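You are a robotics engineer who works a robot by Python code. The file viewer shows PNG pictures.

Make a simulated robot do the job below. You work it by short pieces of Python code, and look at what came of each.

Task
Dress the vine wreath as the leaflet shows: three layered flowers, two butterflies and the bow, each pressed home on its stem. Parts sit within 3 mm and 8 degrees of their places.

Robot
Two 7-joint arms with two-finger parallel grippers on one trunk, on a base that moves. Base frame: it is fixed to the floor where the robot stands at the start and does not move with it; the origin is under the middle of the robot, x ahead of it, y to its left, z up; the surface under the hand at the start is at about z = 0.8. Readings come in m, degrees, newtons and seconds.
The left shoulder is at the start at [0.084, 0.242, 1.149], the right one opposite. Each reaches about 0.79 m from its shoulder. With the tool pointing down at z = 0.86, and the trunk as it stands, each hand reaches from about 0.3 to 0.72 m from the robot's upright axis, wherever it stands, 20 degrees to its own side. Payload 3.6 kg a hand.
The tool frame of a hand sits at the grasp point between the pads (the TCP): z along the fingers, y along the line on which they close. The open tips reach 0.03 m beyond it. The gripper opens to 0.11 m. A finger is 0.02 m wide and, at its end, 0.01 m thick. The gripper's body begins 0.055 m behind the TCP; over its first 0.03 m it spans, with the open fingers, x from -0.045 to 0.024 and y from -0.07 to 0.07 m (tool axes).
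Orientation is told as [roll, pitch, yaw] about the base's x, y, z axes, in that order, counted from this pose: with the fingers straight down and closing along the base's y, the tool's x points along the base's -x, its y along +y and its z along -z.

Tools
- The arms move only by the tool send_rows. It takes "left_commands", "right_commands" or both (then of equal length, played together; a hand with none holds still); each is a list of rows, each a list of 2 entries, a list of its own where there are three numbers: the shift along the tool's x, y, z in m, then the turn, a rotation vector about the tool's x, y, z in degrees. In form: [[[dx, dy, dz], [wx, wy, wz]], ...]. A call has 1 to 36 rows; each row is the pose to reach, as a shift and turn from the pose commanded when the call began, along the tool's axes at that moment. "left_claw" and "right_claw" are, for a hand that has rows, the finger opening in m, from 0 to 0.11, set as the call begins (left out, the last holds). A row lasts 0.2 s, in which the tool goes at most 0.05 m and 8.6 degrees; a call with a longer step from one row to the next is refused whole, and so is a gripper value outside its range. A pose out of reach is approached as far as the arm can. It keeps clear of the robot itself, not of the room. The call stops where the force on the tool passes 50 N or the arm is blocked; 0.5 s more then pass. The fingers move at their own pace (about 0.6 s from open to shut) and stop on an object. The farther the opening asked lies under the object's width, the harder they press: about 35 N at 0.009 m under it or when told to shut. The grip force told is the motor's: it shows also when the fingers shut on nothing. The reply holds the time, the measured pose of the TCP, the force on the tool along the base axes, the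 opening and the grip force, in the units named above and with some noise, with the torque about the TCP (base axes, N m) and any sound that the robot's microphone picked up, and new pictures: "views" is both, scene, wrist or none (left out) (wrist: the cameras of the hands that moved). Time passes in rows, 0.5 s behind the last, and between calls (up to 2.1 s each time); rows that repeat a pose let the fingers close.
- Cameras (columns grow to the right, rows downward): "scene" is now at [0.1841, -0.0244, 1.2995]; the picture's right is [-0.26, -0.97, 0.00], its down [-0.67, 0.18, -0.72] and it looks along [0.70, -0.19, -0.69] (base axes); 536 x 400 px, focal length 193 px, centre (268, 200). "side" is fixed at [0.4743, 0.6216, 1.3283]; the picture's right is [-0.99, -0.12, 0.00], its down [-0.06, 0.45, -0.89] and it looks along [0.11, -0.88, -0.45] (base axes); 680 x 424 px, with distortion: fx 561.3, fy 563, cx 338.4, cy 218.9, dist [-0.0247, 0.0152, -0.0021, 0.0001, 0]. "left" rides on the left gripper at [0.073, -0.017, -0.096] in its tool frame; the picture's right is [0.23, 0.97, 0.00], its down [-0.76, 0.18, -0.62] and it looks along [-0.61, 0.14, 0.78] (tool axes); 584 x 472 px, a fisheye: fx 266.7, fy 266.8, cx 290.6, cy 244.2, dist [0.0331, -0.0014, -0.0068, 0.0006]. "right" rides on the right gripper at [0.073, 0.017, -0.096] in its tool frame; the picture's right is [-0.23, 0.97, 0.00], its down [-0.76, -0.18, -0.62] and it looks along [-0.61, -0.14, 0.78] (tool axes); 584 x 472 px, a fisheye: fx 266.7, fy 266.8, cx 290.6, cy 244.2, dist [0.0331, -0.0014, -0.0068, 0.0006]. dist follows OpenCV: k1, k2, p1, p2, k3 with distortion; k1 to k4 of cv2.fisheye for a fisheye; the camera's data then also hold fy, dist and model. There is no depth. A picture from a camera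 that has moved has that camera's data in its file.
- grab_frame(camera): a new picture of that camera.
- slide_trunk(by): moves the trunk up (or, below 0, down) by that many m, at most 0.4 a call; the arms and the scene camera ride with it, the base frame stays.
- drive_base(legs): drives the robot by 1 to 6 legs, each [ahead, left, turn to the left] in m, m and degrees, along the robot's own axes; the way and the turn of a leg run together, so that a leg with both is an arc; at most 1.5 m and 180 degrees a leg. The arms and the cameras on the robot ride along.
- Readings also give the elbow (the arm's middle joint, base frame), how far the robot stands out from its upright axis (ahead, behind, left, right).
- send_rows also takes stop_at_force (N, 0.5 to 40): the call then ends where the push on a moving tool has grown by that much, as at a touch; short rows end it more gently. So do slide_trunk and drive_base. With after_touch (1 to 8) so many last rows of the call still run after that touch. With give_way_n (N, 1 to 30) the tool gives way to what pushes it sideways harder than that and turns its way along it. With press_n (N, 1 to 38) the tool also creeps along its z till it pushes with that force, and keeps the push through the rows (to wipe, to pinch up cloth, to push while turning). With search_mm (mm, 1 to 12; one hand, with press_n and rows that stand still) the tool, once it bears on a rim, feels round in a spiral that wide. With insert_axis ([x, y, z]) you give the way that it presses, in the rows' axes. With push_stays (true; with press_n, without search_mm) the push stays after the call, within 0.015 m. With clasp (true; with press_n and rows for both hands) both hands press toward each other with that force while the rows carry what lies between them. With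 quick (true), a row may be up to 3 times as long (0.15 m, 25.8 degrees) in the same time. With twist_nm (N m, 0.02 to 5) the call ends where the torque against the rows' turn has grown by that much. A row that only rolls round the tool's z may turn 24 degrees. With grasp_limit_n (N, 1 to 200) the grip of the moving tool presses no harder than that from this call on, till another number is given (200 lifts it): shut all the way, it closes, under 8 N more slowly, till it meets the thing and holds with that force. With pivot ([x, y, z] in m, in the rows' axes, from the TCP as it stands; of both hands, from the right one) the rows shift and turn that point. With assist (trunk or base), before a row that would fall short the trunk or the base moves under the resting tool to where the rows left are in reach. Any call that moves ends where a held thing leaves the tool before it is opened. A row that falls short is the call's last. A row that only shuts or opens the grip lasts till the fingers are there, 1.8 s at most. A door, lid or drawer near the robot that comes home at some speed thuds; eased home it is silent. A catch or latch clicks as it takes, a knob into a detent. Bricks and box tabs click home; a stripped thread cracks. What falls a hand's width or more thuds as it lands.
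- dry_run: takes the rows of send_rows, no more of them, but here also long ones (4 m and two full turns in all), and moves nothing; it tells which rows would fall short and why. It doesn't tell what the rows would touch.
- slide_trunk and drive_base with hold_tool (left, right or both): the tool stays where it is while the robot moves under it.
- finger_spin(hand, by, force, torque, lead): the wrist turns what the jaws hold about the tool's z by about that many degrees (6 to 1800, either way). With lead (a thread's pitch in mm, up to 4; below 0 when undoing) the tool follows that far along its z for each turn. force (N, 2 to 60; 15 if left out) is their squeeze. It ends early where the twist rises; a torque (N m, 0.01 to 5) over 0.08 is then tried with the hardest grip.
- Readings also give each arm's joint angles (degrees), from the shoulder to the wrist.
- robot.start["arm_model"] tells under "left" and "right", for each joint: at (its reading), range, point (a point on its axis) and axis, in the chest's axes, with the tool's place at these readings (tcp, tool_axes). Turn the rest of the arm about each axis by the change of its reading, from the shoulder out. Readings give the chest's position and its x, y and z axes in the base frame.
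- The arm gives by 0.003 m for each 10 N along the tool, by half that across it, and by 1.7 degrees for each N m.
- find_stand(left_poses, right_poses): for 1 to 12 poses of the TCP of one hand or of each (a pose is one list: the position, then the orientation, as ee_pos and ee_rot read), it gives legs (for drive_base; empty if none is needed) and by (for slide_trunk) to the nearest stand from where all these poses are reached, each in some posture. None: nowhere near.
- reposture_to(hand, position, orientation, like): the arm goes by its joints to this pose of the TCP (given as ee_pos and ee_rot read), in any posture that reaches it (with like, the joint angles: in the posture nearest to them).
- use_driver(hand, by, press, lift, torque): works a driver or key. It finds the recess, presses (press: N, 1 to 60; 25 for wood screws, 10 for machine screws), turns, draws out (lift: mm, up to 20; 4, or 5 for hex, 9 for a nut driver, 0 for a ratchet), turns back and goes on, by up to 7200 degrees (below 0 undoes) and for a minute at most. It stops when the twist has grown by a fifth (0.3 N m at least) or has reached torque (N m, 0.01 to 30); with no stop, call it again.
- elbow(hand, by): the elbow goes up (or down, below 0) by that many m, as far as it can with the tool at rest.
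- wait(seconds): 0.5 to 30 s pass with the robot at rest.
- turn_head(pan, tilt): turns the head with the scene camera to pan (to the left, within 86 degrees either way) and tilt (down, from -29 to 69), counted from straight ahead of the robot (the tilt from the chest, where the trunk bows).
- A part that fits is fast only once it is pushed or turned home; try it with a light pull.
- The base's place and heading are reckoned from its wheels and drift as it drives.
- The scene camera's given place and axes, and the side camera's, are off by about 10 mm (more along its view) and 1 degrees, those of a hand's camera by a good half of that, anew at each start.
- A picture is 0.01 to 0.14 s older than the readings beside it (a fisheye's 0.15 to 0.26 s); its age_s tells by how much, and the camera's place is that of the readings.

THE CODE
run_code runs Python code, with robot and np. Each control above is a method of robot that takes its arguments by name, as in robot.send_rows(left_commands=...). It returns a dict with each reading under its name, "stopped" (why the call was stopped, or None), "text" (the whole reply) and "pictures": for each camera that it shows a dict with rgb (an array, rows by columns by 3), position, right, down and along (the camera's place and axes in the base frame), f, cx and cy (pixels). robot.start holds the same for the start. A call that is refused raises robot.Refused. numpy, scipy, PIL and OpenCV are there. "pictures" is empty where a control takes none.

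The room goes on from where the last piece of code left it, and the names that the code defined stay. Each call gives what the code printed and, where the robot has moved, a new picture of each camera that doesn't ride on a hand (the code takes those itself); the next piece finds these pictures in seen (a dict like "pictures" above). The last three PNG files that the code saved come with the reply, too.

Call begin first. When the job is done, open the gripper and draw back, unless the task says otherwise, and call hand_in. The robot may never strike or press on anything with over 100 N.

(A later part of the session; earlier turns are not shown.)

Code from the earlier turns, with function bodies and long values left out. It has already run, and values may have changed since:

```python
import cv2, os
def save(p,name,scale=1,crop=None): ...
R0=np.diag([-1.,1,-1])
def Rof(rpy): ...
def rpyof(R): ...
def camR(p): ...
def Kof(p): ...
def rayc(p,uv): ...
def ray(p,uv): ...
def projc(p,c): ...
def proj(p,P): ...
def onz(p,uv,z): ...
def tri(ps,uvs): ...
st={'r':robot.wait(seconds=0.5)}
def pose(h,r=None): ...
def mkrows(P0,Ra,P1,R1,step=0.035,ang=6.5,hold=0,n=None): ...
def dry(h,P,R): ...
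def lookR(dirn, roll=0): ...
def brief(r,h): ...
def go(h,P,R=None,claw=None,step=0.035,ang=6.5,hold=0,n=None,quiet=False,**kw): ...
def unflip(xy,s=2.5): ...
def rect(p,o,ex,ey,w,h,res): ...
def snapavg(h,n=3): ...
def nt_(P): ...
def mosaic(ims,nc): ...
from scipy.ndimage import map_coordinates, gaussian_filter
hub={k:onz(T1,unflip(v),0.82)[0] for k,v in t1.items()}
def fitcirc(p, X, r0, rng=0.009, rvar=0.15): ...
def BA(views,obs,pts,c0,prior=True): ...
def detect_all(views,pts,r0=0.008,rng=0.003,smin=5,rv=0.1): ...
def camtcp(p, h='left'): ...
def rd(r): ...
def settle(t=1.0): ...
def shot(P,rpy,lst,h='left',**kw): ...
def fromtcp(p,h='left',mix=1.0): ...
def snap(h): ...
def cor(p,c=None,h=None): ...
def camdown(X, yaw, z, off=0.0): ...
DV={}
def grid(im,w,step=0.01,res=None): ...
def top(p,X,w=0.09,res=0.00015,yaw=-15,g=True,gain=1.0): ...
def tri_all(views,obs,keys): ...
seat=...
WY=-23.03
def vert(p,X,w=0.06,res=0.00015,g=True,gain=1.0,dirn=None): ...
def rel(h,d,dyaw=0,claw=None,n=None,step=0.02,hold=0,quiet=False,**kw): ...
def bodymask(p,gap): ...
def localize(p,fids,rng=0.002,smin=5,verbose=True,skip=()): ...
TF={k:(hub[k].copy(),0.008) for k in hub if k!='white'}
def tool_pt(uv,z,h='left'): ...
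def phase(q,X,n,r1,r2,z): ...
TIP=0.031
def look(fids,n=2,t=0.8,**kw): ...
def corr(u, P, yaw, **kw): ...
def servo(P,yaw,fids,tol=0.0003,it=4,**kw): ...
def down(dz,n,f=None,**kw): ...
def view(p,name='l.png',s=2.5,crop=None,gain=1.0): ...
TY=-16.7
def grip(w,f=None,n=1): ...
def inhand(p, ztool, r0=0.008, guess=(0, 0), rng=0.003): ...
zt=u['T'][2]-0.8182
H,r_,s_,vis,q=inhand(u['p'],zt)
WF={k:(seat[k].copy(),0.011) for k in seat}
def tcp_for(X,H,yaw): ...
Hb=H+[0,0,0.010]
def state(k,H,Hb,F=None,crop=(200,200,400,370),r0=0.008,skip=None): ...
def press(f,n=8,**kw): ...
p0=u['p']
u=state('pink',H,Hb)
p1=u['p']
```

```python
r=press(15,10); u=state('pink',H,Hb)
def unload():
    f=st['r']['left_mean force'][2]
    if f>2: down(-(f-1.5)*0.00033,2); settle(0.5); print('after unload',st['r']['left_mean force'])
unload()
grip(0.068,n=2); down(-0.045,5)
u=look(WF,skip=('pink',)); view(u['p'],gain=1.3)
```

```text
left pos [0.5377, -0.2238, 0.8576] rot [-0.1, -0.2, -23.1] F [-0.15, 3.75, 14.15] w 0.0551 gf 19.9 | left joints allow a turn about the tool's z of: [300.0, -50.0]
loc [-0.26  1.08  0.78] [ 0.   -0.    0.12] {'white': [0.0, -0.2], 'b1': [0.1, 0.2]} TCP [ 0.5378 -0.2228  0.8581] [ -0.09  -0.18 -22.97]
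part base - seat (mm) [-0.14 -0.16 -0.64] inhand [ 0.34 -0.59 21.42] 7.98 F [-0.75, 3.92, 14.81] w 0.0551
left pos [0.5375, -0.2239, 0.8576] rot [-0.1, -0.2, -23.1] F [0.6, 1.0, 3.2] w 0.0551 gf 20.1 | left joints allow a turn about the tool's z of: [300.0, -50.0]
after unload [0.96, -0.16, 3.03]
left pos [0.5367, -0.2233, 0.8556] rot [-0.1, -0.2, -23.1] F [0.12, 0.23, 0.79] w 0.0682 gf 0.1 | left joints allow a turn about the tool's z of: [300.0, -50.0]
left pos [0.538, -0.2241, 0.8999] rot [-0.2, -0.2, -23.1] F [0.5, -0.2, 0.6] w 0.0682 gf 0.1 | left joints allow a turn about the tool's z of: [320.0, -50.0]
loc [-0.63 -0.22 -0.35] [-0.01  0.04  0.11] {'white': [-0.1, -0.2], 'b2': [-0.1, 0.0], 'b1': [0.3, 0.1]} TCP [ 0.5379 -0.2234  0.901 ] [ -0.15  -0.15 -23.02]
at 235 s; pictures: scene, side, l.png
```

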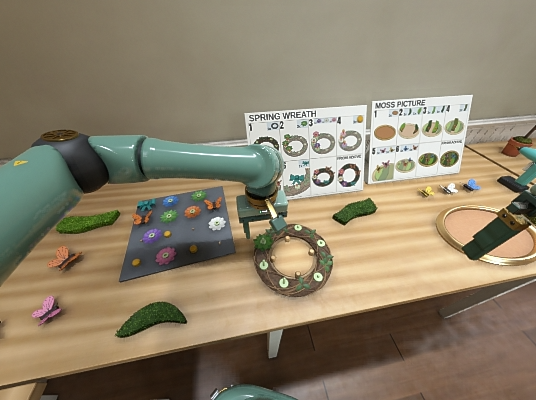

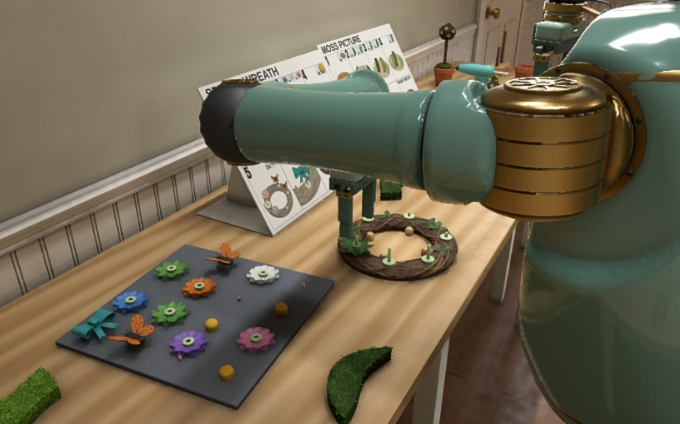

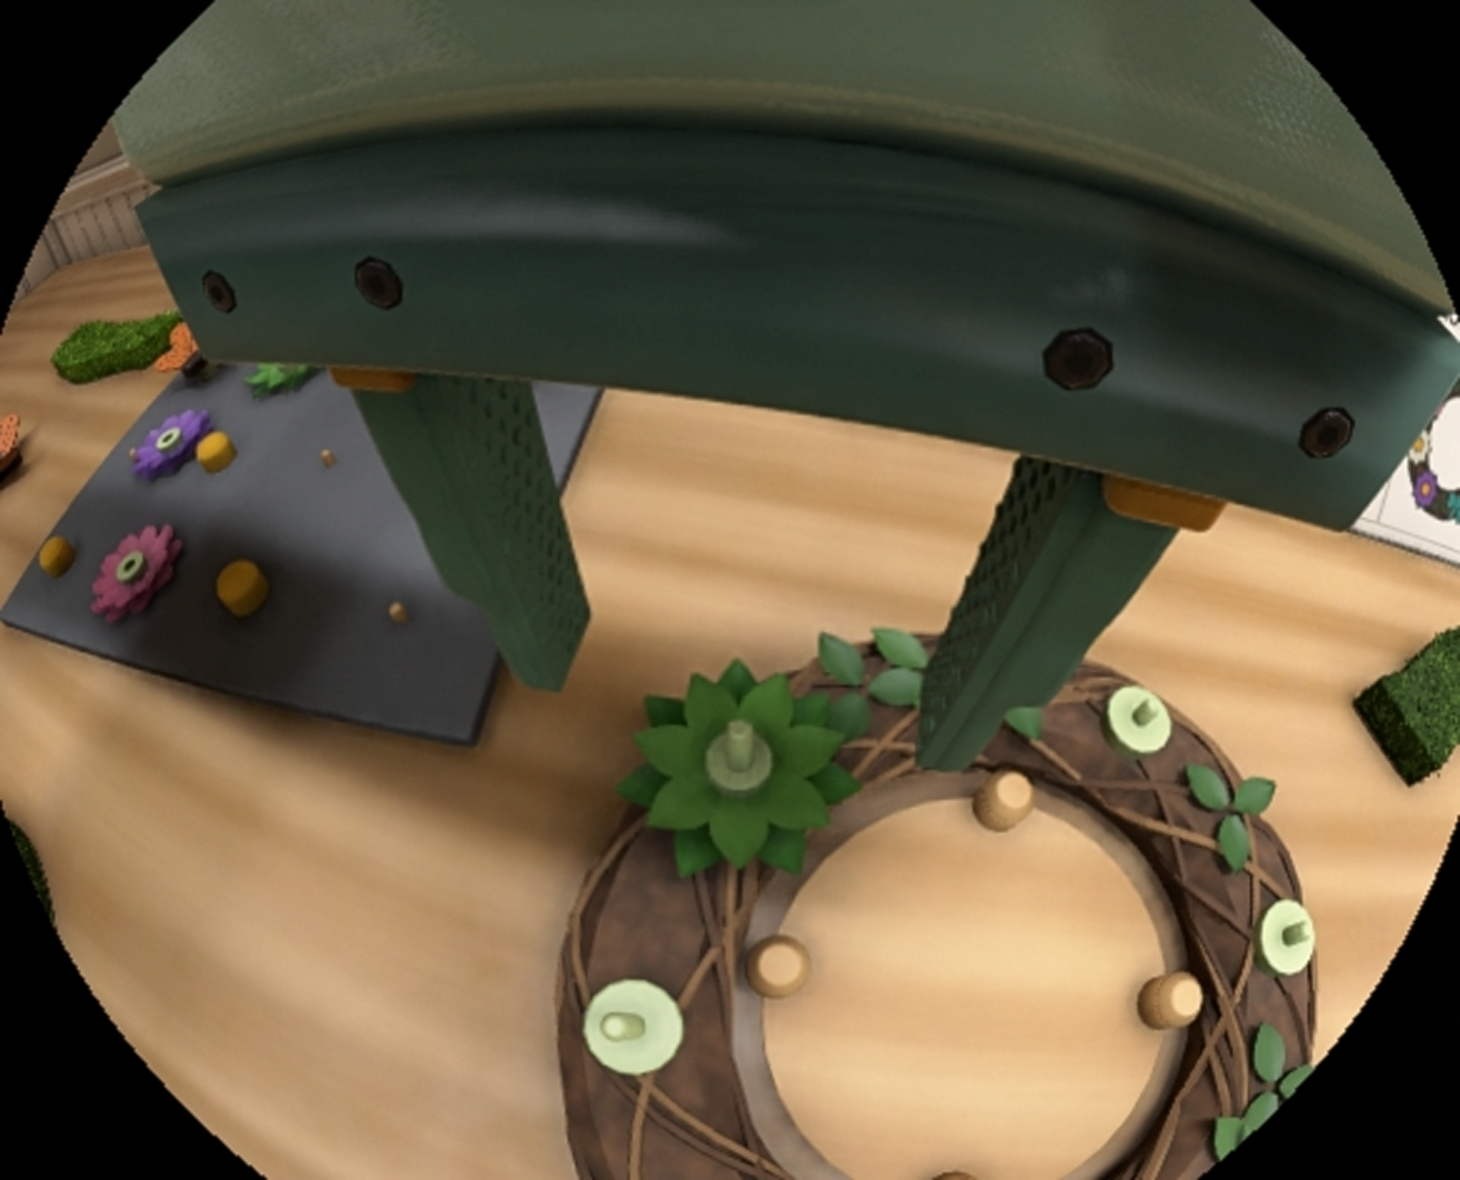

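```python
TF.pop('G1')
def fphase(q,X,n,r1,r2,z,ch=1):
    im,th=phase(q,X,n,r1,r2,z); v=im[...,ch].mean(0); v=v/gaussian_filter(v,360/n*0.8,mode='wrap')
    c=(v*np.exp(1j*n*th)).mean(); return np.degrees(np.angle(c))/n,abs(c)
def wrap(a,per): return (a+per/2)%per-per/2
go('left',[0.66,-0.16,0.93],Rof([0,0,TY]),quiet=True)
go('left',camdown(hub['G2'],TY,0.895,0.012),Rof([0,0,TY]),claw=0.09,quiet=True)
u=look(TF); Y,r_,s_,vis=fitcirc(u,hub['G2'],0.008,0.002,0.1); print(Y,hub['G2'])
q3=cor(DV['G3']); Y3=fitcirc(q3,hub['G3'],0.008,0.002,0.1)[0]
for r1,r2 in((0.019,0.023),(0.022,0.026)):
    a3=fphase(q3,Y3,7,r1,r2,0.815); a2=fphase(u,Y,7,r1,r2,0.815); print(a3,a2,wrap(a3[0]-TY-90,360/7),wrap(a2[0]-a3[0],360/7))
def topq(q,X,w=0.09,res=0.00015,yaw=-15,g=True,gain=1.3):
    a=np.radians(yaw); up=np.array([np.cos(a),np.sin(a),0]); rt=np.array([np.sin(a),-np.cos(a),0])
    im=np.clip(rect(q,X,rt,up,w,w,res)*gain,0,255).astype(np.uint8); return grid(im,w) if g else im
save(topq(u,[*Y[:2],0.814],w=0.12,res=0.00013,yaw=TY),'l.png')
```

```text
loc [ 0.23 -1.01 -0.27] [-0.03 -0.02 -0.06] {'G2': [0.0, -0.2], 'blue': [-0.1, 0.2], 'G3': [-0.1, 0.0]} TCP [ 0.876  -0.1397  0.8998] [  0.05  -0.43 -16.49]
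[ 0.8411 -0.1368  0.8182] [ 0.841  -0.1368  0.8182]
(np.float64(21.03433176048035), np.float64(0.06781398122145824)) (np.float64(6.860378669215827), np.float64(0.07178044478010671)) -0.8370968109482249 -14.173953091264522
(np.float64(18.948879332625552), np.float64(0.019309017577837942)) (np.float64(5.275726197298098), np.float64(0.022971470232705852)) -2.9225492388030148 -13.673153135327453
at 240 s; pictures: scene, side, l.png
```

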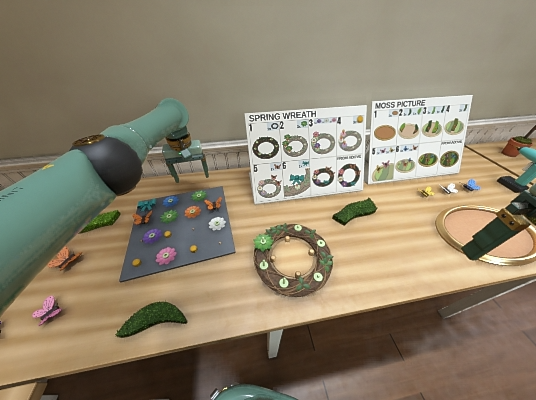

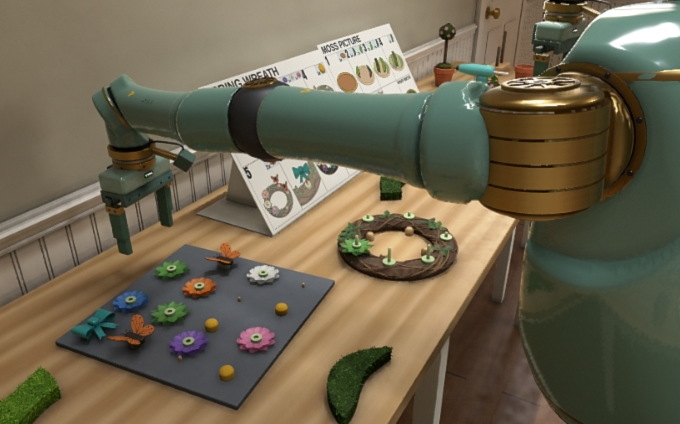

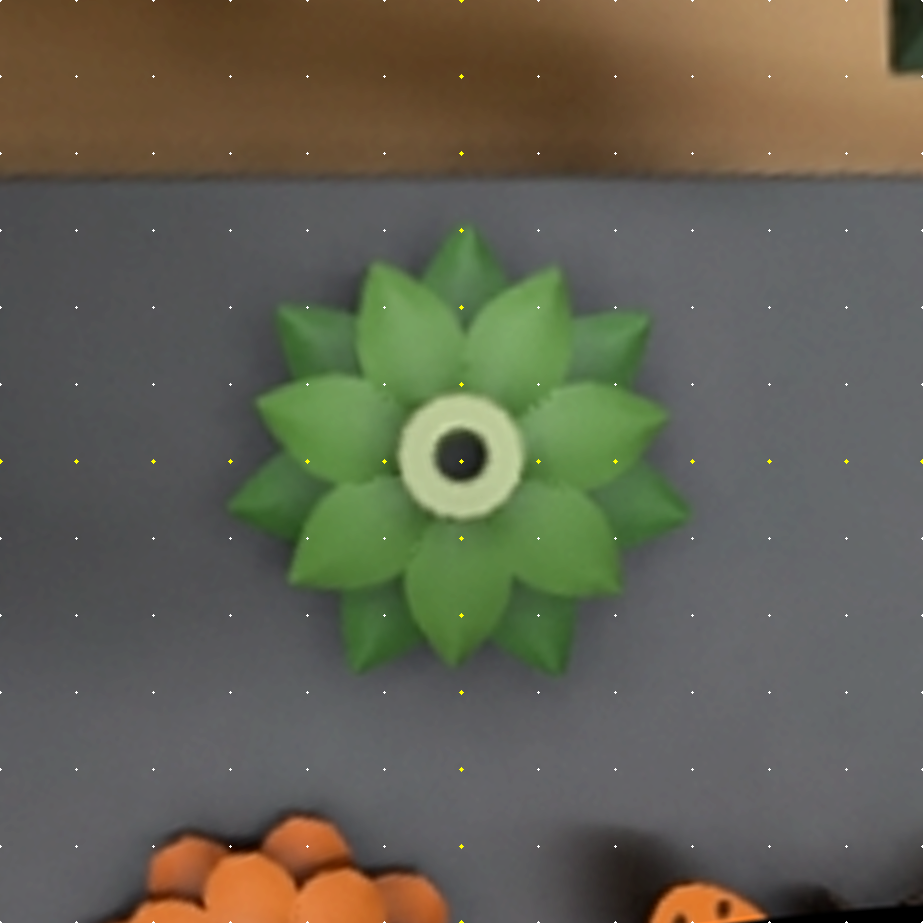

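```python
def pick_layer(k,yaw,wopen=0.072,r0=0.008):
    X=hub[k]; Hy=np.array([0,-0.0006,0]); P=tcp_for([X[0],X[1],0.8095+TIP],Hy,yaw)
    go('left',P+[0,0,0.05],Rof([0,0,yaw]),claw=wopen,quiet=True); settle(0.6)
    go('left',P+[0,0,0.02],Rof([0,0,yaw]),quiet=True)
    u=servo(P+[0,0,0.02],yaw,TF,tol=0.0008,it=3)
    corr(u,P,yaw,stop_at_force=4); u=look(TF); print('tip z',u['T'][2]-TIP,st['r']['left_mean force'])
    return u
def close_layer(k,f=20,lift=0.062):
    global H,Hb,zt
    grip(0.0,6); grip(0.0,f); u=look(TF); zt=u['T'][2]-0.8182; print('before lift',inhand(u['p'],zt)[:3])
    down(-0.012,8); down(-(lift-0.012),4); TF.pop(k,None); u=look(TF); H,r_,s_,vis,q=inhand(u['p'],zt); print('in hand',H,r_,s_); Hb=H+[0,0,0.01]
    view(u['p'],s=2,gain=1.4); save(grid(np.clip(rect(q,R0@np.array([0,0,zt+0.004]),[0,-1,0],[1,0,0],0.08,0.08,0.00012)*1.6,0,255).astype(np.uint8),0.08),'l2.png')
    return u
u=pick_layer('G2',TY-14); view(u['p'],s=2,gain=1.4)
```

```text
servo 4 [-0.39  0.03  1.54] [-0.09 -0.12 -0.15]
 servo 4 [ 0.11 -0.08  0.07] [ 0.36 -0.12  0.32]
loc [-0.21  0.22 -0.6 ] [-0.    0.   -0.03] {'G2': [0.0, -0.1], 'orange': [0.1, -0.0], 'blue': [-0.1, 0.1], 'G3': [-0.1, -0.1]} TCP [ 0.8411 -0.1356  0.8404] [ -0.22  -0.12 -30.88]
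tip z 0.8094004866103416 [-0.03, 0.25, 0.03]
at 246 s; pictures: scene, side, l.png
```

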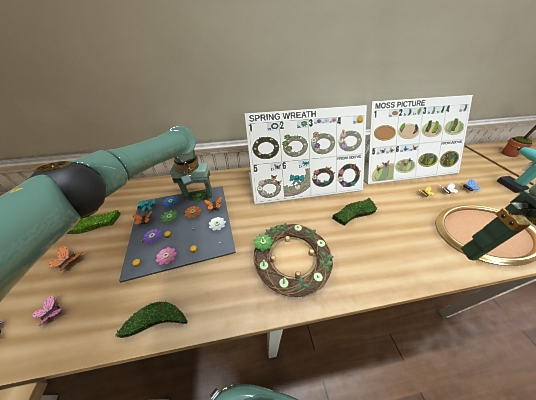

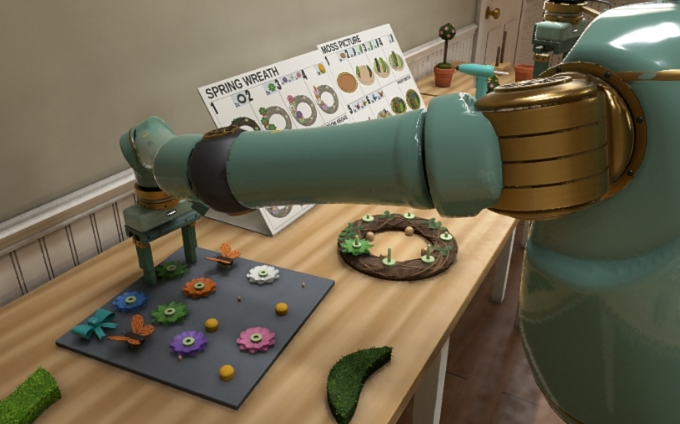

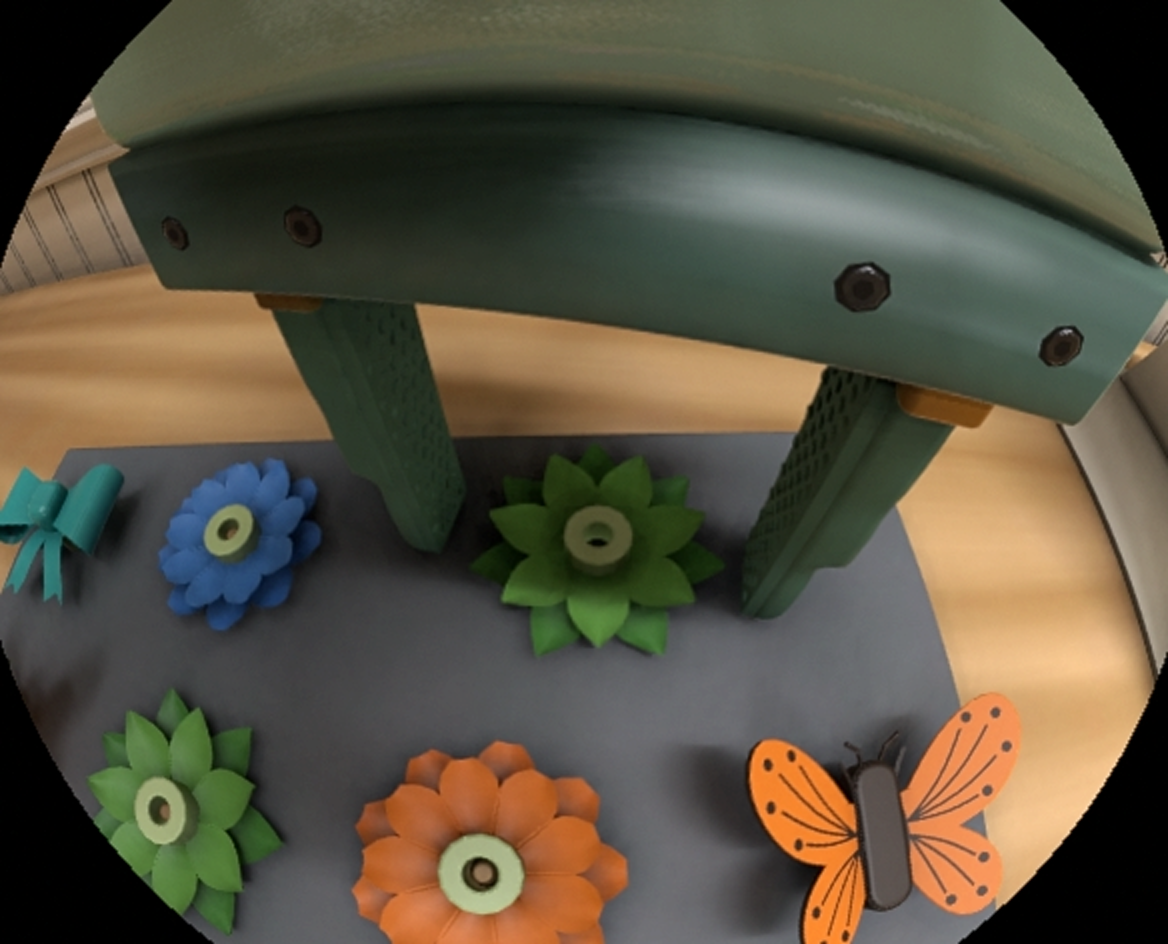

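```python
u=close_layer('G2')
def hover(k,zbase,yaw=None,F=None,skip=None,tol=0.0005,lift=0.025,it=5):
    yaw=WY if yaw is None else yaw
    P=tcp_for([*seat[k][:2],zbase],Hb,yaw)
    P0,_=pose('left'); zz=max(P[2]+lift,P0[2])
    if P0[2]<zz-0.003: go('left',[P0[0],P0[1],zz],quiet=True)
    go('left',[P[0],P[1],zz],Rof([0,0,yaw]),step=0.025,ang=5,quiet=True); settle(0.6)
    go('left',P+[0,0,0.001],Rof([0,0,yaw]),quiet=True)
    u=servo(P,yaw,F or WF,tol=tol,it=it,skip=skip or (k,))
    save(mosaic(u['ims'],6),'l3.png'); view(u['p'],s=2,gain=1.3); return u
WF.pop('pink')
u=hover('white',0.859); print(inhand(u['p'],zt)[:3])
```

```text
left pos [0.8396, -0.1364, 0.8409] rot [-0.1, 0.2, -30.7] F [0.21, -0.06, 0.09] w 0.0537 gf 8.2 | left joints allow a turn about the tool's z of: [220.0, -120.0]
left pos [0.8408, -0.1357, 0.8401] rot [-0.1, 0.2, -30.7] F [-0.22, 0.34, 1.61] w 0.0537 gf 20.2 | left joints allow a turn about the tool's z of: [220.0, -120.0]
loc [-0.09 -0.55 -0.66] [-0.04  0.   -0.07] {'G2': [-0.0, -0.0], 'orange': [0.1, -0.1], 'blue': [-0.1, 0.2], 'G3': [-0.1, -0.0]} TCP [ 0.8413 -0.1365  0.8405] [ -0.16   0.1  -30.78]
before lift (array([ 0.    , -0.0004,  0.0223]), np.float64(0.0080598063435357), np.float64(14.510085410328486))
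left pos [0.8408, -0.1355, 0.8529] rot [-0.1, 0.1, -30.8] F [0.9, 0.4, -0.4] w 0.0537 gf 20.2 | left joints allow a turn about the tool's z of: [220.0, -120.0]
left pos [0.8407, -0.1357, 0.902] rot [-0.2, 0.2, -30.9] F [0.0, -0.4, -0.2] w 0.0537 gf 20.6 | left joints allow a turn about the tool's z of: [230.0, -120.0]
loc [-0.63 -0.57 -0.57] [-0.04  0.02  0.01] {'orange': [0.0, -0.0], 'blue': [0.0, 0.0], 'G3': [-0.2, -0.0]} TCP [ 0.8408 -0.1361  0.9015] [ -0.15   0.17 -30.81]
in hand [ 0.0001 -0.0004  0.0223] 0.008082718467810036 14.992380111059196
 servo 4 [-0.66  0.82 -1.13] [ 0.06 -0.1   0.49]
 servo 4 [-0.06 -0.22 -0.32] [ 0.13 -0.17 -0.03]
(array([ 0.0001, -0.0005,  0.0223]), np.float64(0.008072268256059263), np.float64(14.331795047394603))
at 261 s; pictures: scene, side, l2.png, l3.png, l.png
```

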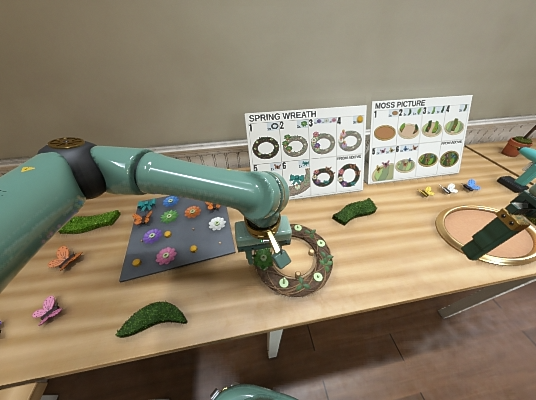

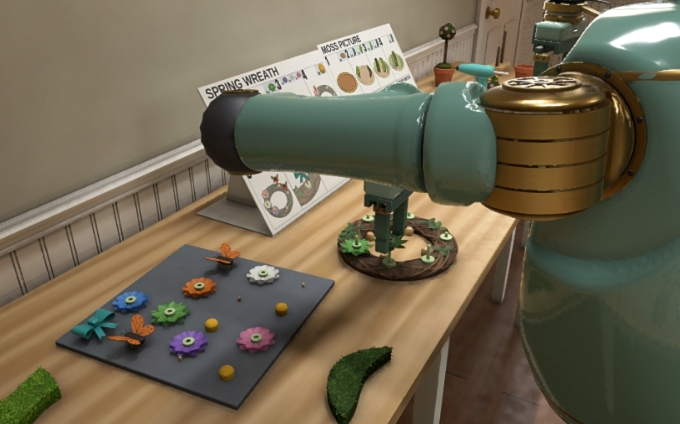

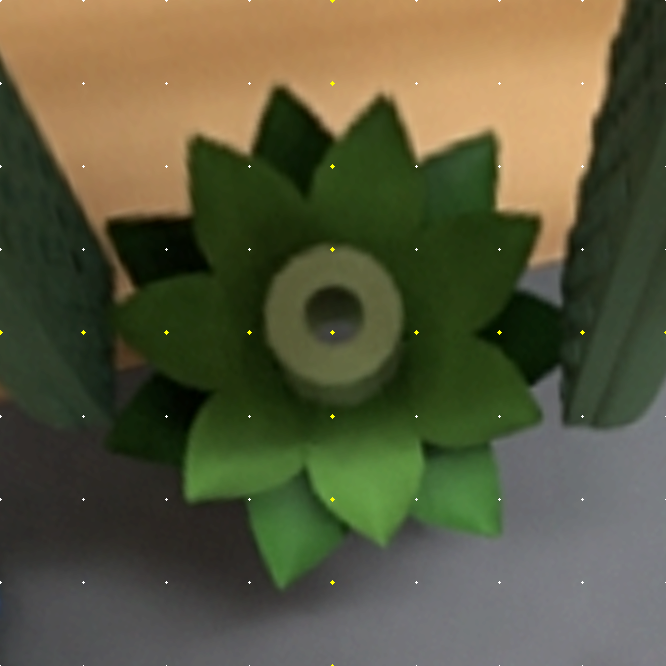

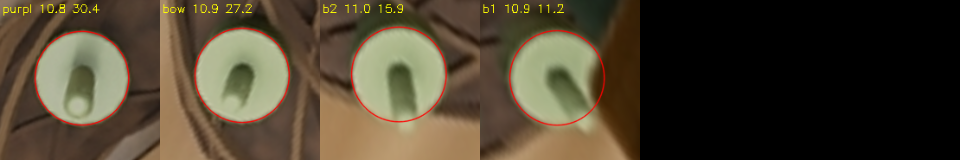

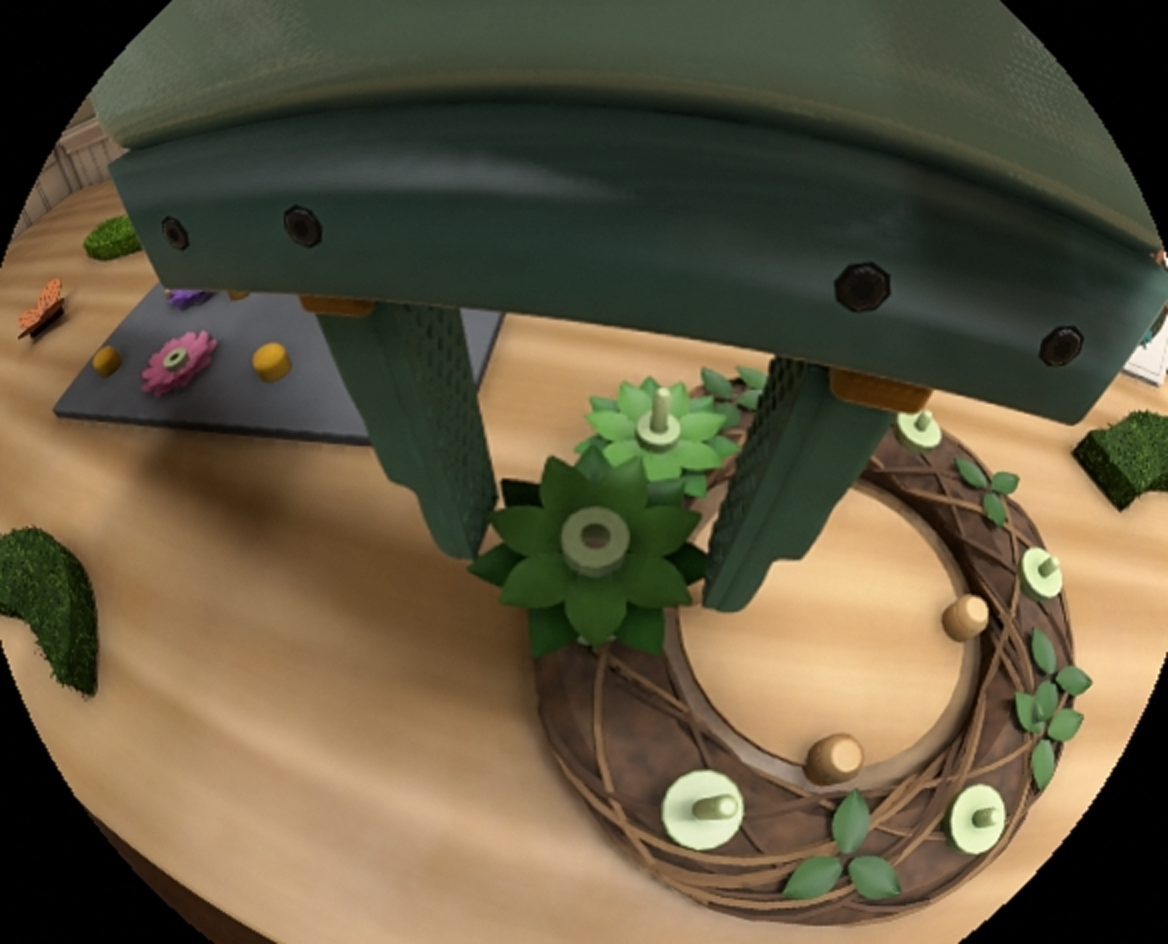

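```python
r=down(0.014,14,f=3.0); u=state('white',H,Hb)
if not r['stopped']:
    r=down(0.021,21,f=3.5); u=state('white',H,Hb)
```

```text
left pos [0.4797, -0.1886, 0.8763] rot [0.2, -0.2, -23.2] F [1.4, -0.1, -0.3] w 0.0537 gf 20.0 | left joints allow a turn about the tool's z of: [330.0, -40.0]
loc [-0.37  0.14  0.36] [-0.01  0.05  0.16] {'purple': [-0.1, -0.2], 'bow': [-0.1, -0.0], 'b2': [0.0, 0.3], 'b1': [0.2, -0.1]} TCP [ 0.4798 -0.1889  0.8776] [  0.14  -0.08 -23.06]
part base - seat (mm) [ 0.03 -0.12 18.05] inhand [ 0.09 -0.49 22.25] 8.06 F [0.16, -0.17, -0.03] w 0.0537
left pos [0.4805, -0.1879, 0.8584] rot [0.2, -0.2, -23.2] F [0.2, 0.2, 1.8] w 0.0537 gf 20.4 STOPPED: stopped in row 21 (left hand): the force on the tool changed by as much as was asked; the commanded pose now lies on the row's line, as far along as the tool got | left joints allow a turn about the tool's z of: [320.0, -40.0] ; stopped in row 21 (left hand): the force on the tool changed by as much as was asked; the commanded pose now lies on the row's line, as far along as the tool got
loc [-0.25 -0.38  0.44] [-0.03 -0.    0.06] {'purple': [-0.0, -0.1], 'bow': [0.1, 0.1], 'b2': [0.0, 0.1]} TCP [ 0.4801 -0.1889  0.8586] [  0.08  -0.17 -23.1 ]
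part base - seat (mm) [ 0.3  -0.16 -0.98] inhand [ 0.2  -0.5  22.25] 8.05 F [-0.07, 0.25, 1.11] w 0.0537
at 270 s; pictures: scene, side, l.png
```

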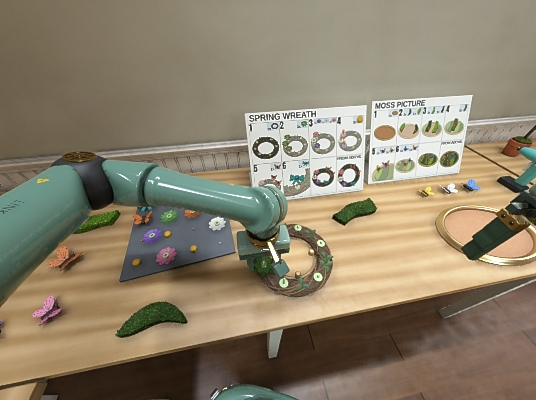

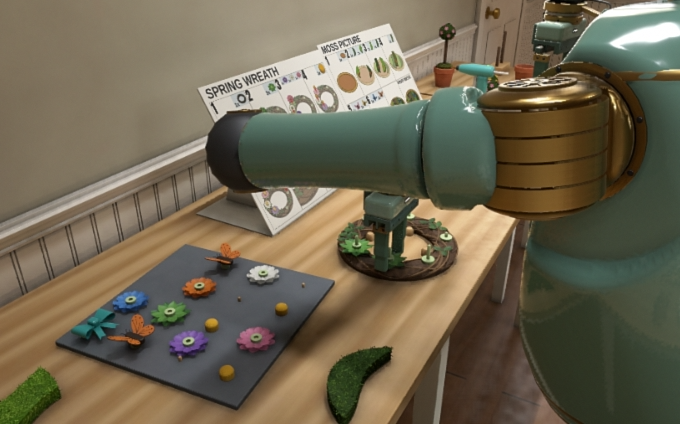

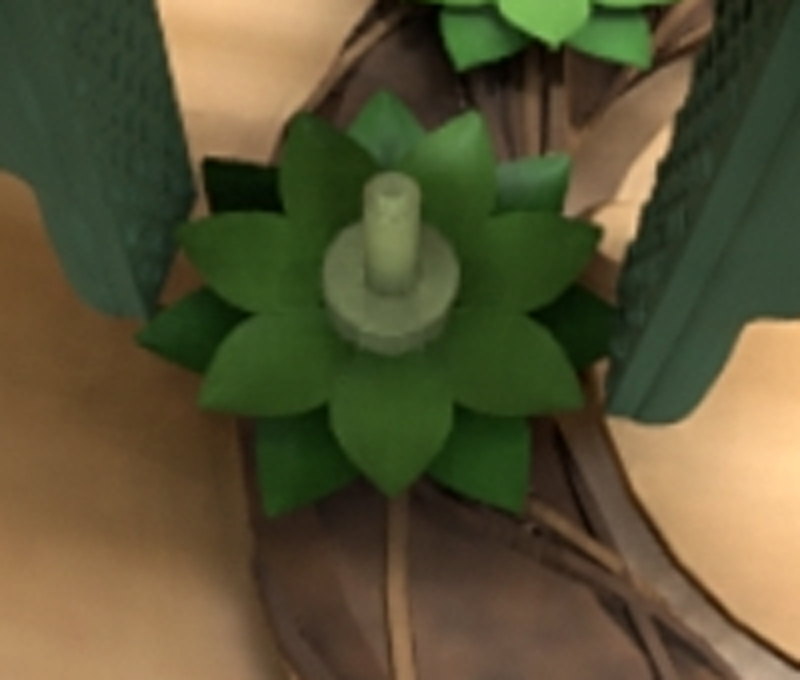

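```python
def finish(k,f=12,w=0.066,up=0.047,**kw):
    r=press(f,9); u=state(k,H,Hb,**kw); unload(); grip(w,n=2); down(-up,5)
finish('white')
WF.pop('white')
go('left',[0.50,-0.18,0.93],Rof([0,0,WY]),quiet=True)
go('left',[0.72,-0.06,0.92],Rof([0,0,10]),quiet=True)
yaw=TY+360/7
print(dry('left',[*hub['G3'][:2],0.84],Rof([0,0,yaw])))
X=hub['G3']; P=tcp_for([X[0],X[1],0.8095+TIP],[0,-0.0006,0],yaw)
go('left',P+[0,0,0.05],Rof([0,0,yaw]),claw=0.068); u=servo(P+[0,0,0.045],yaw,TF,tol=0.001,it=2)
def footprint(q,P,yaw,w,name='l.png',size=0.2,z=0.82):
    res=size/1000; im=topq(q,[P[0],P[1],z],w=size,res=res,yaw=TY,g=False)
    a=np.radians(TY); up=np.array([np.cos(a),np.sin(a),0]); rt=np.array([np.sin(a),-np.cos(a),0]); R=Rof([0,0,yaw])
    for s in(-1,1):
        for t,col in((0.010,(255,0,0)),(0.02,(255,255,0))):
            pts=np.array([R@np.array([x,s*y,0]) for x,y in[(-.01,w/2),(.01,w/2),(.01,w/2+t),(-.01,w/2+t)]])
            cv2.polylines(im,[np.c_[500+pts@rt/res,500-pts@up/res].astype(np.int32)],True,col,1)
    save(im,name)
footprint(cor(DV['G3']),P,yaw,0.068)
```

```text
left pos [0.4793, -0.19, 0.8578] rot [0.1, -0.2, -23.2] F [0.56, 2.26, 10.43] w 0.0537 gf 20.1 | left joints allow a turn about the tool's z of: [330.0, -40.0]
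loc [-0.19  0.63  0.55] [-0.02 -0.01  0.04] {'purple': [0.0, -0.1], 'bow': [0.1, 0.0], 'b2': [-0.1, 0.2]} TCP [ 0.4799 -0.189   0.8585] [  0.02  -0.16 -23.17]
part base - seat (mm) [ 0.16 -0.32 -1.04] inhand [ 0.21 -0.48 22.25] 8.04 F [0.67, 2.37, 11.43] w 0.0537
left pos [0.4793, -0.1901, 0.8578] rot [0.2, -0.2, -23.2] F [-0.8, 1.7, 6.1] w 0.0537 gf 19.6 | left joints allow a turn about the tool's z of: [320.0, -40.0]
after unload [0.08, 1.55, 6.61]
left pos [0.4784, -0.1897, 0.8571] rot [0.2, -0.2, -23.2] F [0.05, 0.36, 0.39] w 0.0668 gf 0.1 | left joints allow a turn about the tool's z of: [320.0, -40.0]
left pos [0.4792, -0.1893, 0.9024] rot [0.2, -0.2, -23.2] F [0.1, -0.3, -0.3] w 0.0668 gf 0.1 | left joints allow a turn about the tool's z of: [340.0, -40.0]
every row is in reach
left pos [0.7987, -0.0208, 0.8906] rot [0.2, -0.4, 34.7] F [0.1, -0.1, 0.1] w 0.0681 gf 0.1 | left joints allow a turn about the tool's z of: [310.0, -40.0]
 servo 4 [-0.65  0.88 -4.62] [ 0.17 -0.37 -0.07]
 servo 4 [-0.09  0.41 -0.21] [-0.07  0.02 -0.07]
at 283 s; pictures: scene, side, l.png
```

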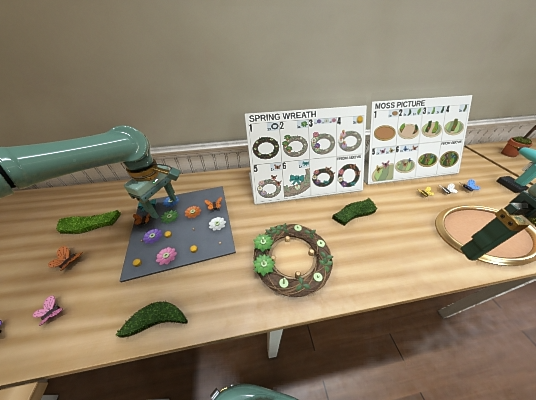

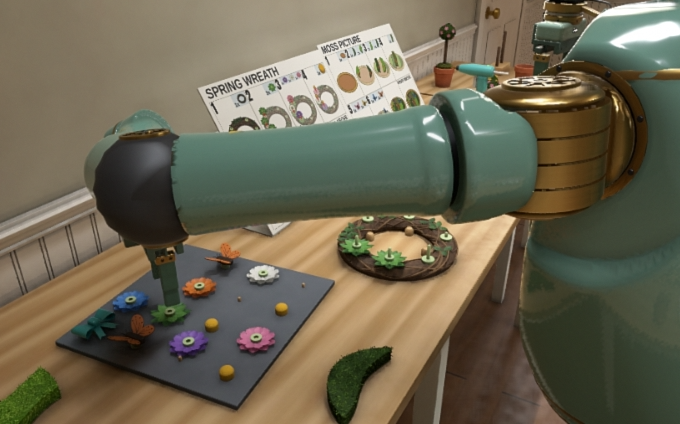

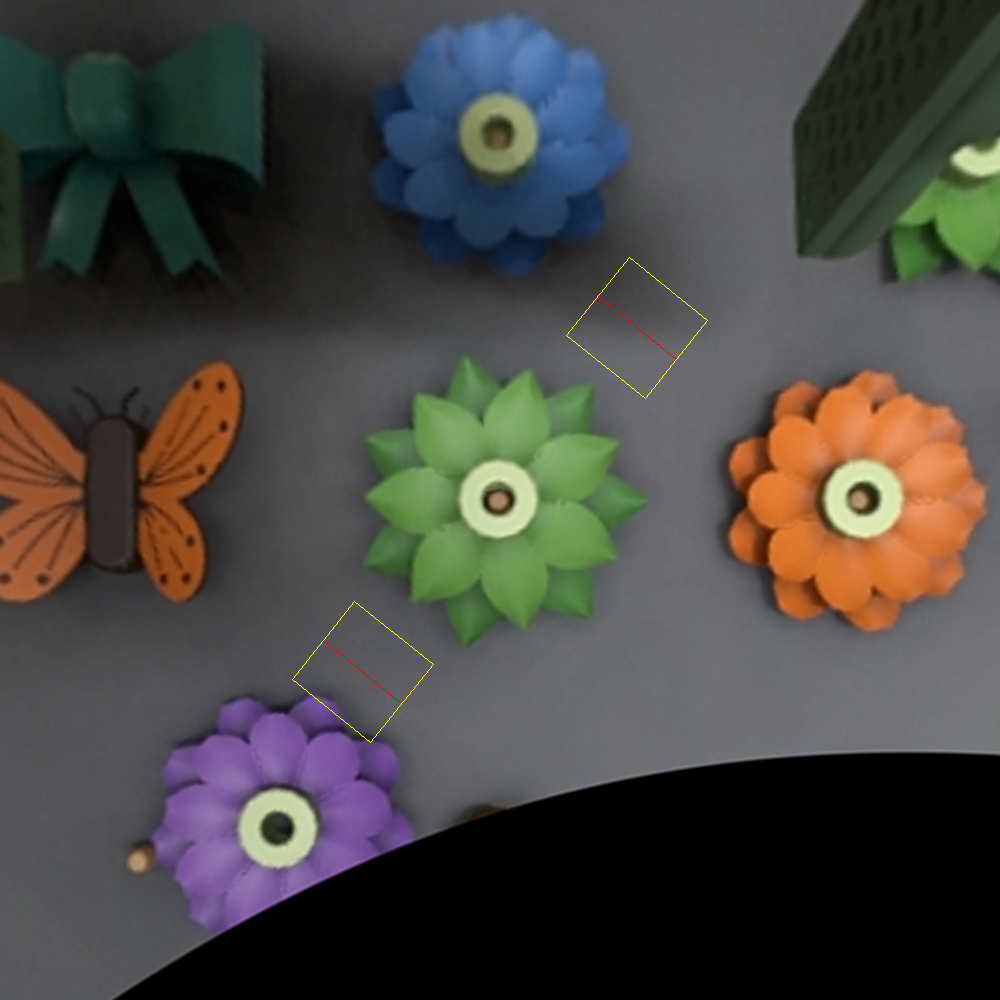

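```python
corr(u,P+[0,0,0.014],yaw,stop_at_force=4); u=look(TF)
corr(u,P,yaw,stop_at_force=4); u=look(TF); print('tip z',u['T'][2]-TIP,st['r']['left_mean force'])
assert abs(u['T'][2]-TIP-0.8095)<0.0016
u=close_layer('G3',lift=0.075)
go('left',[0.66,-0.10,0.92],Rof([0,0,-10]),step=0.025,quiet=True)
u=hover('purple',0.859); print(inhand(u['p'],zt)[:3])
```

```text
loc [-0.7  -0.48 -0.44] [-0.03 -0.04 -0.06] {'orange': [-0.1, -0.3], 'G3': [0.2, 0.0], 'purple': [0.1, 0.1], 'pink': [-0.3, 0.1]} TCP [ 0.7989 -0.0206  0.8536] [-0.04  0.06 34.65]
loc [ 0.3   0.44 -0.57] [-0.01 -0.07 -0.06] {'orange': [-0.1, -0.2], 'G3': [0.2, 0.0], 'purple': [0.0, 0.1], 'pink': [-0.3, 0.1]} TCP [ 0.798  -0.0211  0.8406] [-0.02  0.   34.63]
tip z 0.809579380577159 [0.02, -0.27, 0.0]
left pos [0.7977, -0.0206, 0.8395] rot [0.1, 0.1, 34.7] F [-0.05, -0.06, 0.33] w 0.0555 gf 7.7 | left joints allow a turn about the tool's z of: [300.0, -50.0]
left pos [0.7973, -0.0206, 0.8395] rot [0.1, 0.1, 34.7] F [0.53, -0.04, 1.46] w 0.0547 gf 20.1 | left joints allow a turn about the tool's z of: [300.0, -50.0]
loc [0.5  0.03 0.11] [ 0.02 -0.1  -0.07] {'orange': [0.4, -0.3], 'G3': [-1.1, 0.9], 'purple': [0.2, -0.1], 'pink': [-0.2, -0.1]} TCP [ 0.7984 -0.0211  0.8407] [ 0.06 -0.03 34.63]
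before lift (array([ 0.0006, -0.0004,  0.0225]), np.float64(0.007954535682725502), np.float64(12.66023120623857))
left pos [0.7978, -0.0216, 0.8526] rot [0.1, 0.1, 34.7] F [0.4, 0.9, 0.1] w 0.0547 gf 19.7 | left joints allow a turn about the tool's z of: [300.0, -40.0]
left pos [0.7983, -0.0227, 0.9158] rot [0.2, 0.1, 34.7] F [-0.5, -0.6, 0.3] w 0.0547 gf 19.2 | left joints allow a turn about the tool's z of: [310.0, -40.0]
loc [-0.17 -0.22 -0.34] [-0.01 -0.01 -0.05] {'orange': [0.0, -0.2], 'purple': [0.1, 0.1], 'pink': [-0.2, 0.1]} TCP [ 0.799  -0.0215  0.9153] [ 0.15  0.1  34.68]
in hand [ 0.0006 -0.0004  0.0225] 0.00793995353737495 13.474649874710654
 servo 2 [-1.12  0.44 -1.89] [-0.18 -0.24 -0.22]
 servo 2 [-0.2   0.32 -0.01] [-0.05  0.05 -0.03]
(array([ 0.0006, -0.0005,  0.0225]), np.float64(0.008066665958183575), np.float64(14.123415034381502))
at 302 s; pictures: scene, side, l2.png, l3.png, l.png
```

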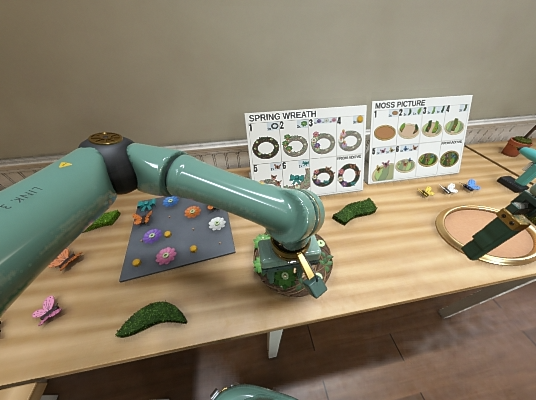

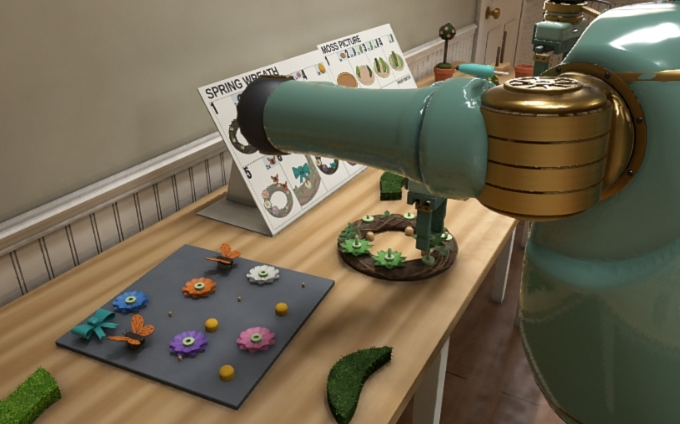

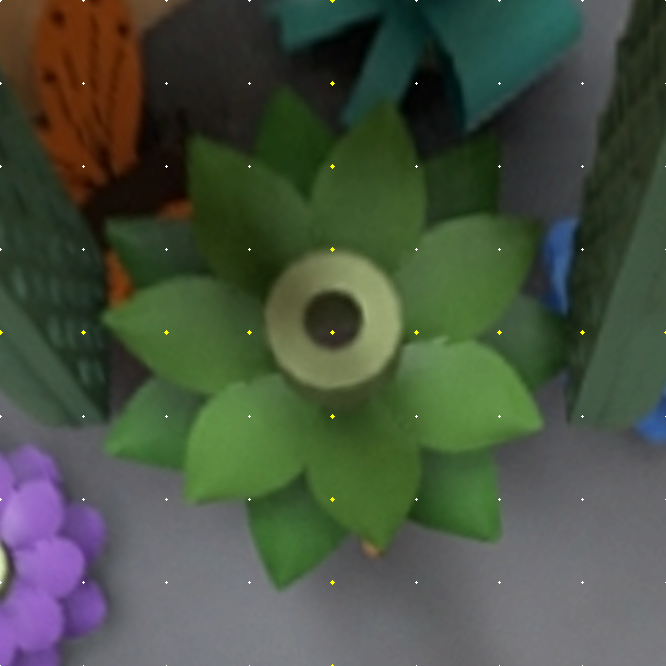

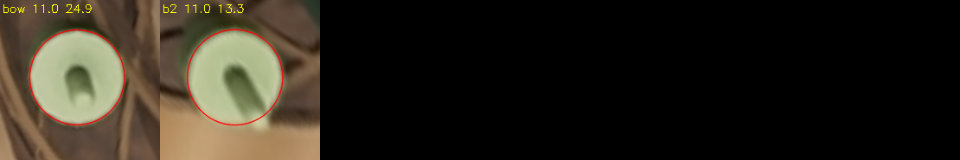

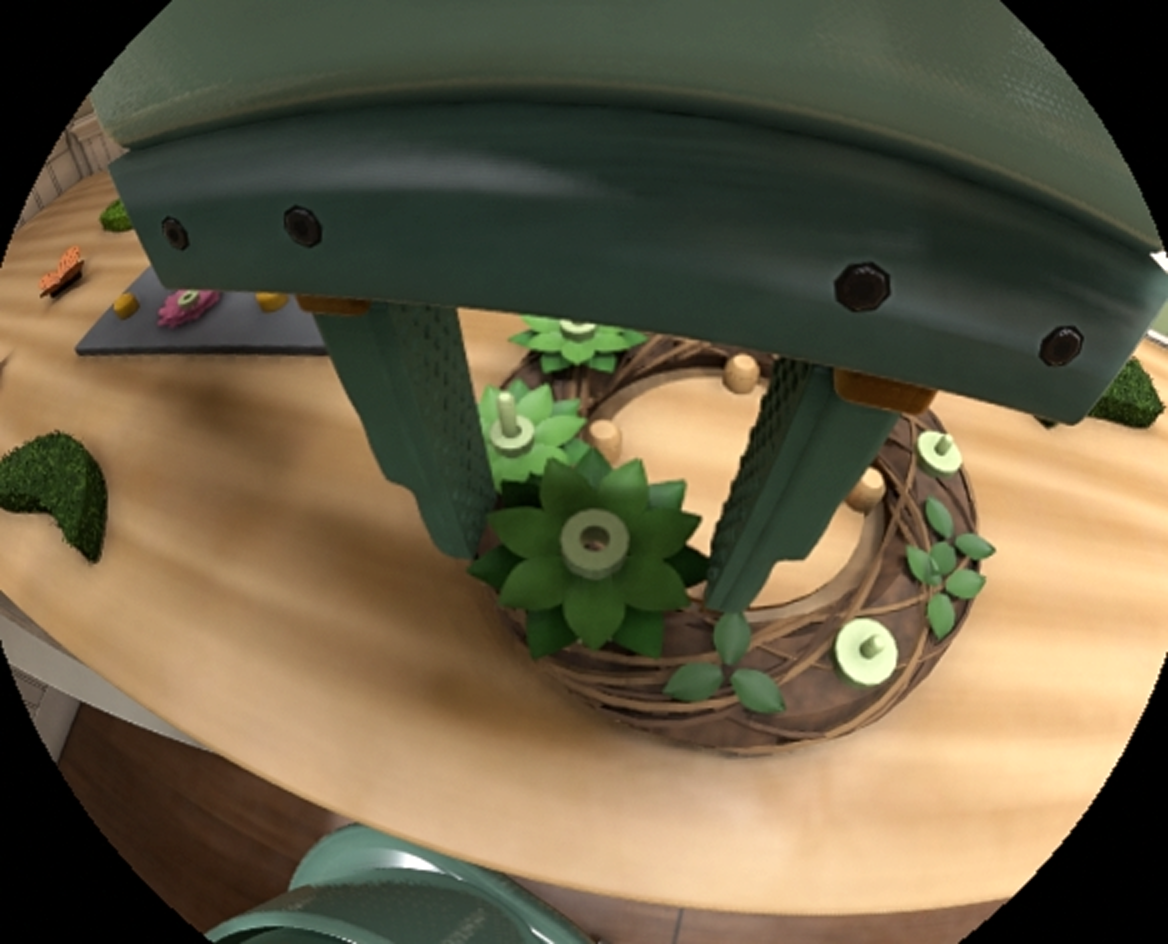

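```python
r=down(0.014,14,f=3.0); u=state('purple',H,Hb)
if not r['stopped']:
    r=down(0.022,22,f=3.5); u=state('purple',H,Hb)
```

```text
left pos [0.4152, -0.2065, 0.8789] rot [-0.1, 0.0, -23.1] F [0.2, 0.5, 0.4] w 0.0547 gf 19.8 | left joints allow a turn about the tool's z of: [340.0, -30.0]
loc [0.3  0.32 0.07] [ 0.01 -0.01  0.04] {'bow': [-0.0, -0.0], 'b2': [0.1, 0.1]} TCP [ 0.4154 -0.2057  0.8784] [ -0.06   0.07 -22.99]
part base - seat (mm) [-0.14 -0.02 18.63] inhand [ 0.58 -0.49 22.45] 8.07 F [0.06, 0.16, 0.11] w 0.0547
left pos [0.4137, -0.2065, 0.8591] rot [0.0, 0.0, -23.1] F [-0.4, 0.5, 1.2] w 0.0547 gf 18.9 STOPPED: stopped in row 22 (left hand): the force on the tool changed by as much as was asked; the commanded pose now lies on the row's line, as far along as the tool got | left joints allow a turn about the tool's z of: [330.0, -30.0] ; stopped in row 22 (left hand): the force on the tool changed by as much as was asked; the commanded pose now lies on the row's line, as far along as the tool got
loc [ 0.47  0.16 -0.03] [ 0.   -0.01  0.01] {'bow': [0.0, 0.0]} TCP [ 0.4152 -0.2058  0.8588] [  0.03   0.05 -23.03]
part base - seat (mm) [-0.29 -0.03 -0.98] inhand [ 0.76 -0.48 22.45] 8.05 F [-0.12, 0.57, 1.21] w 0.0547
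at 312 s; pictures: scene, side, l.png
```

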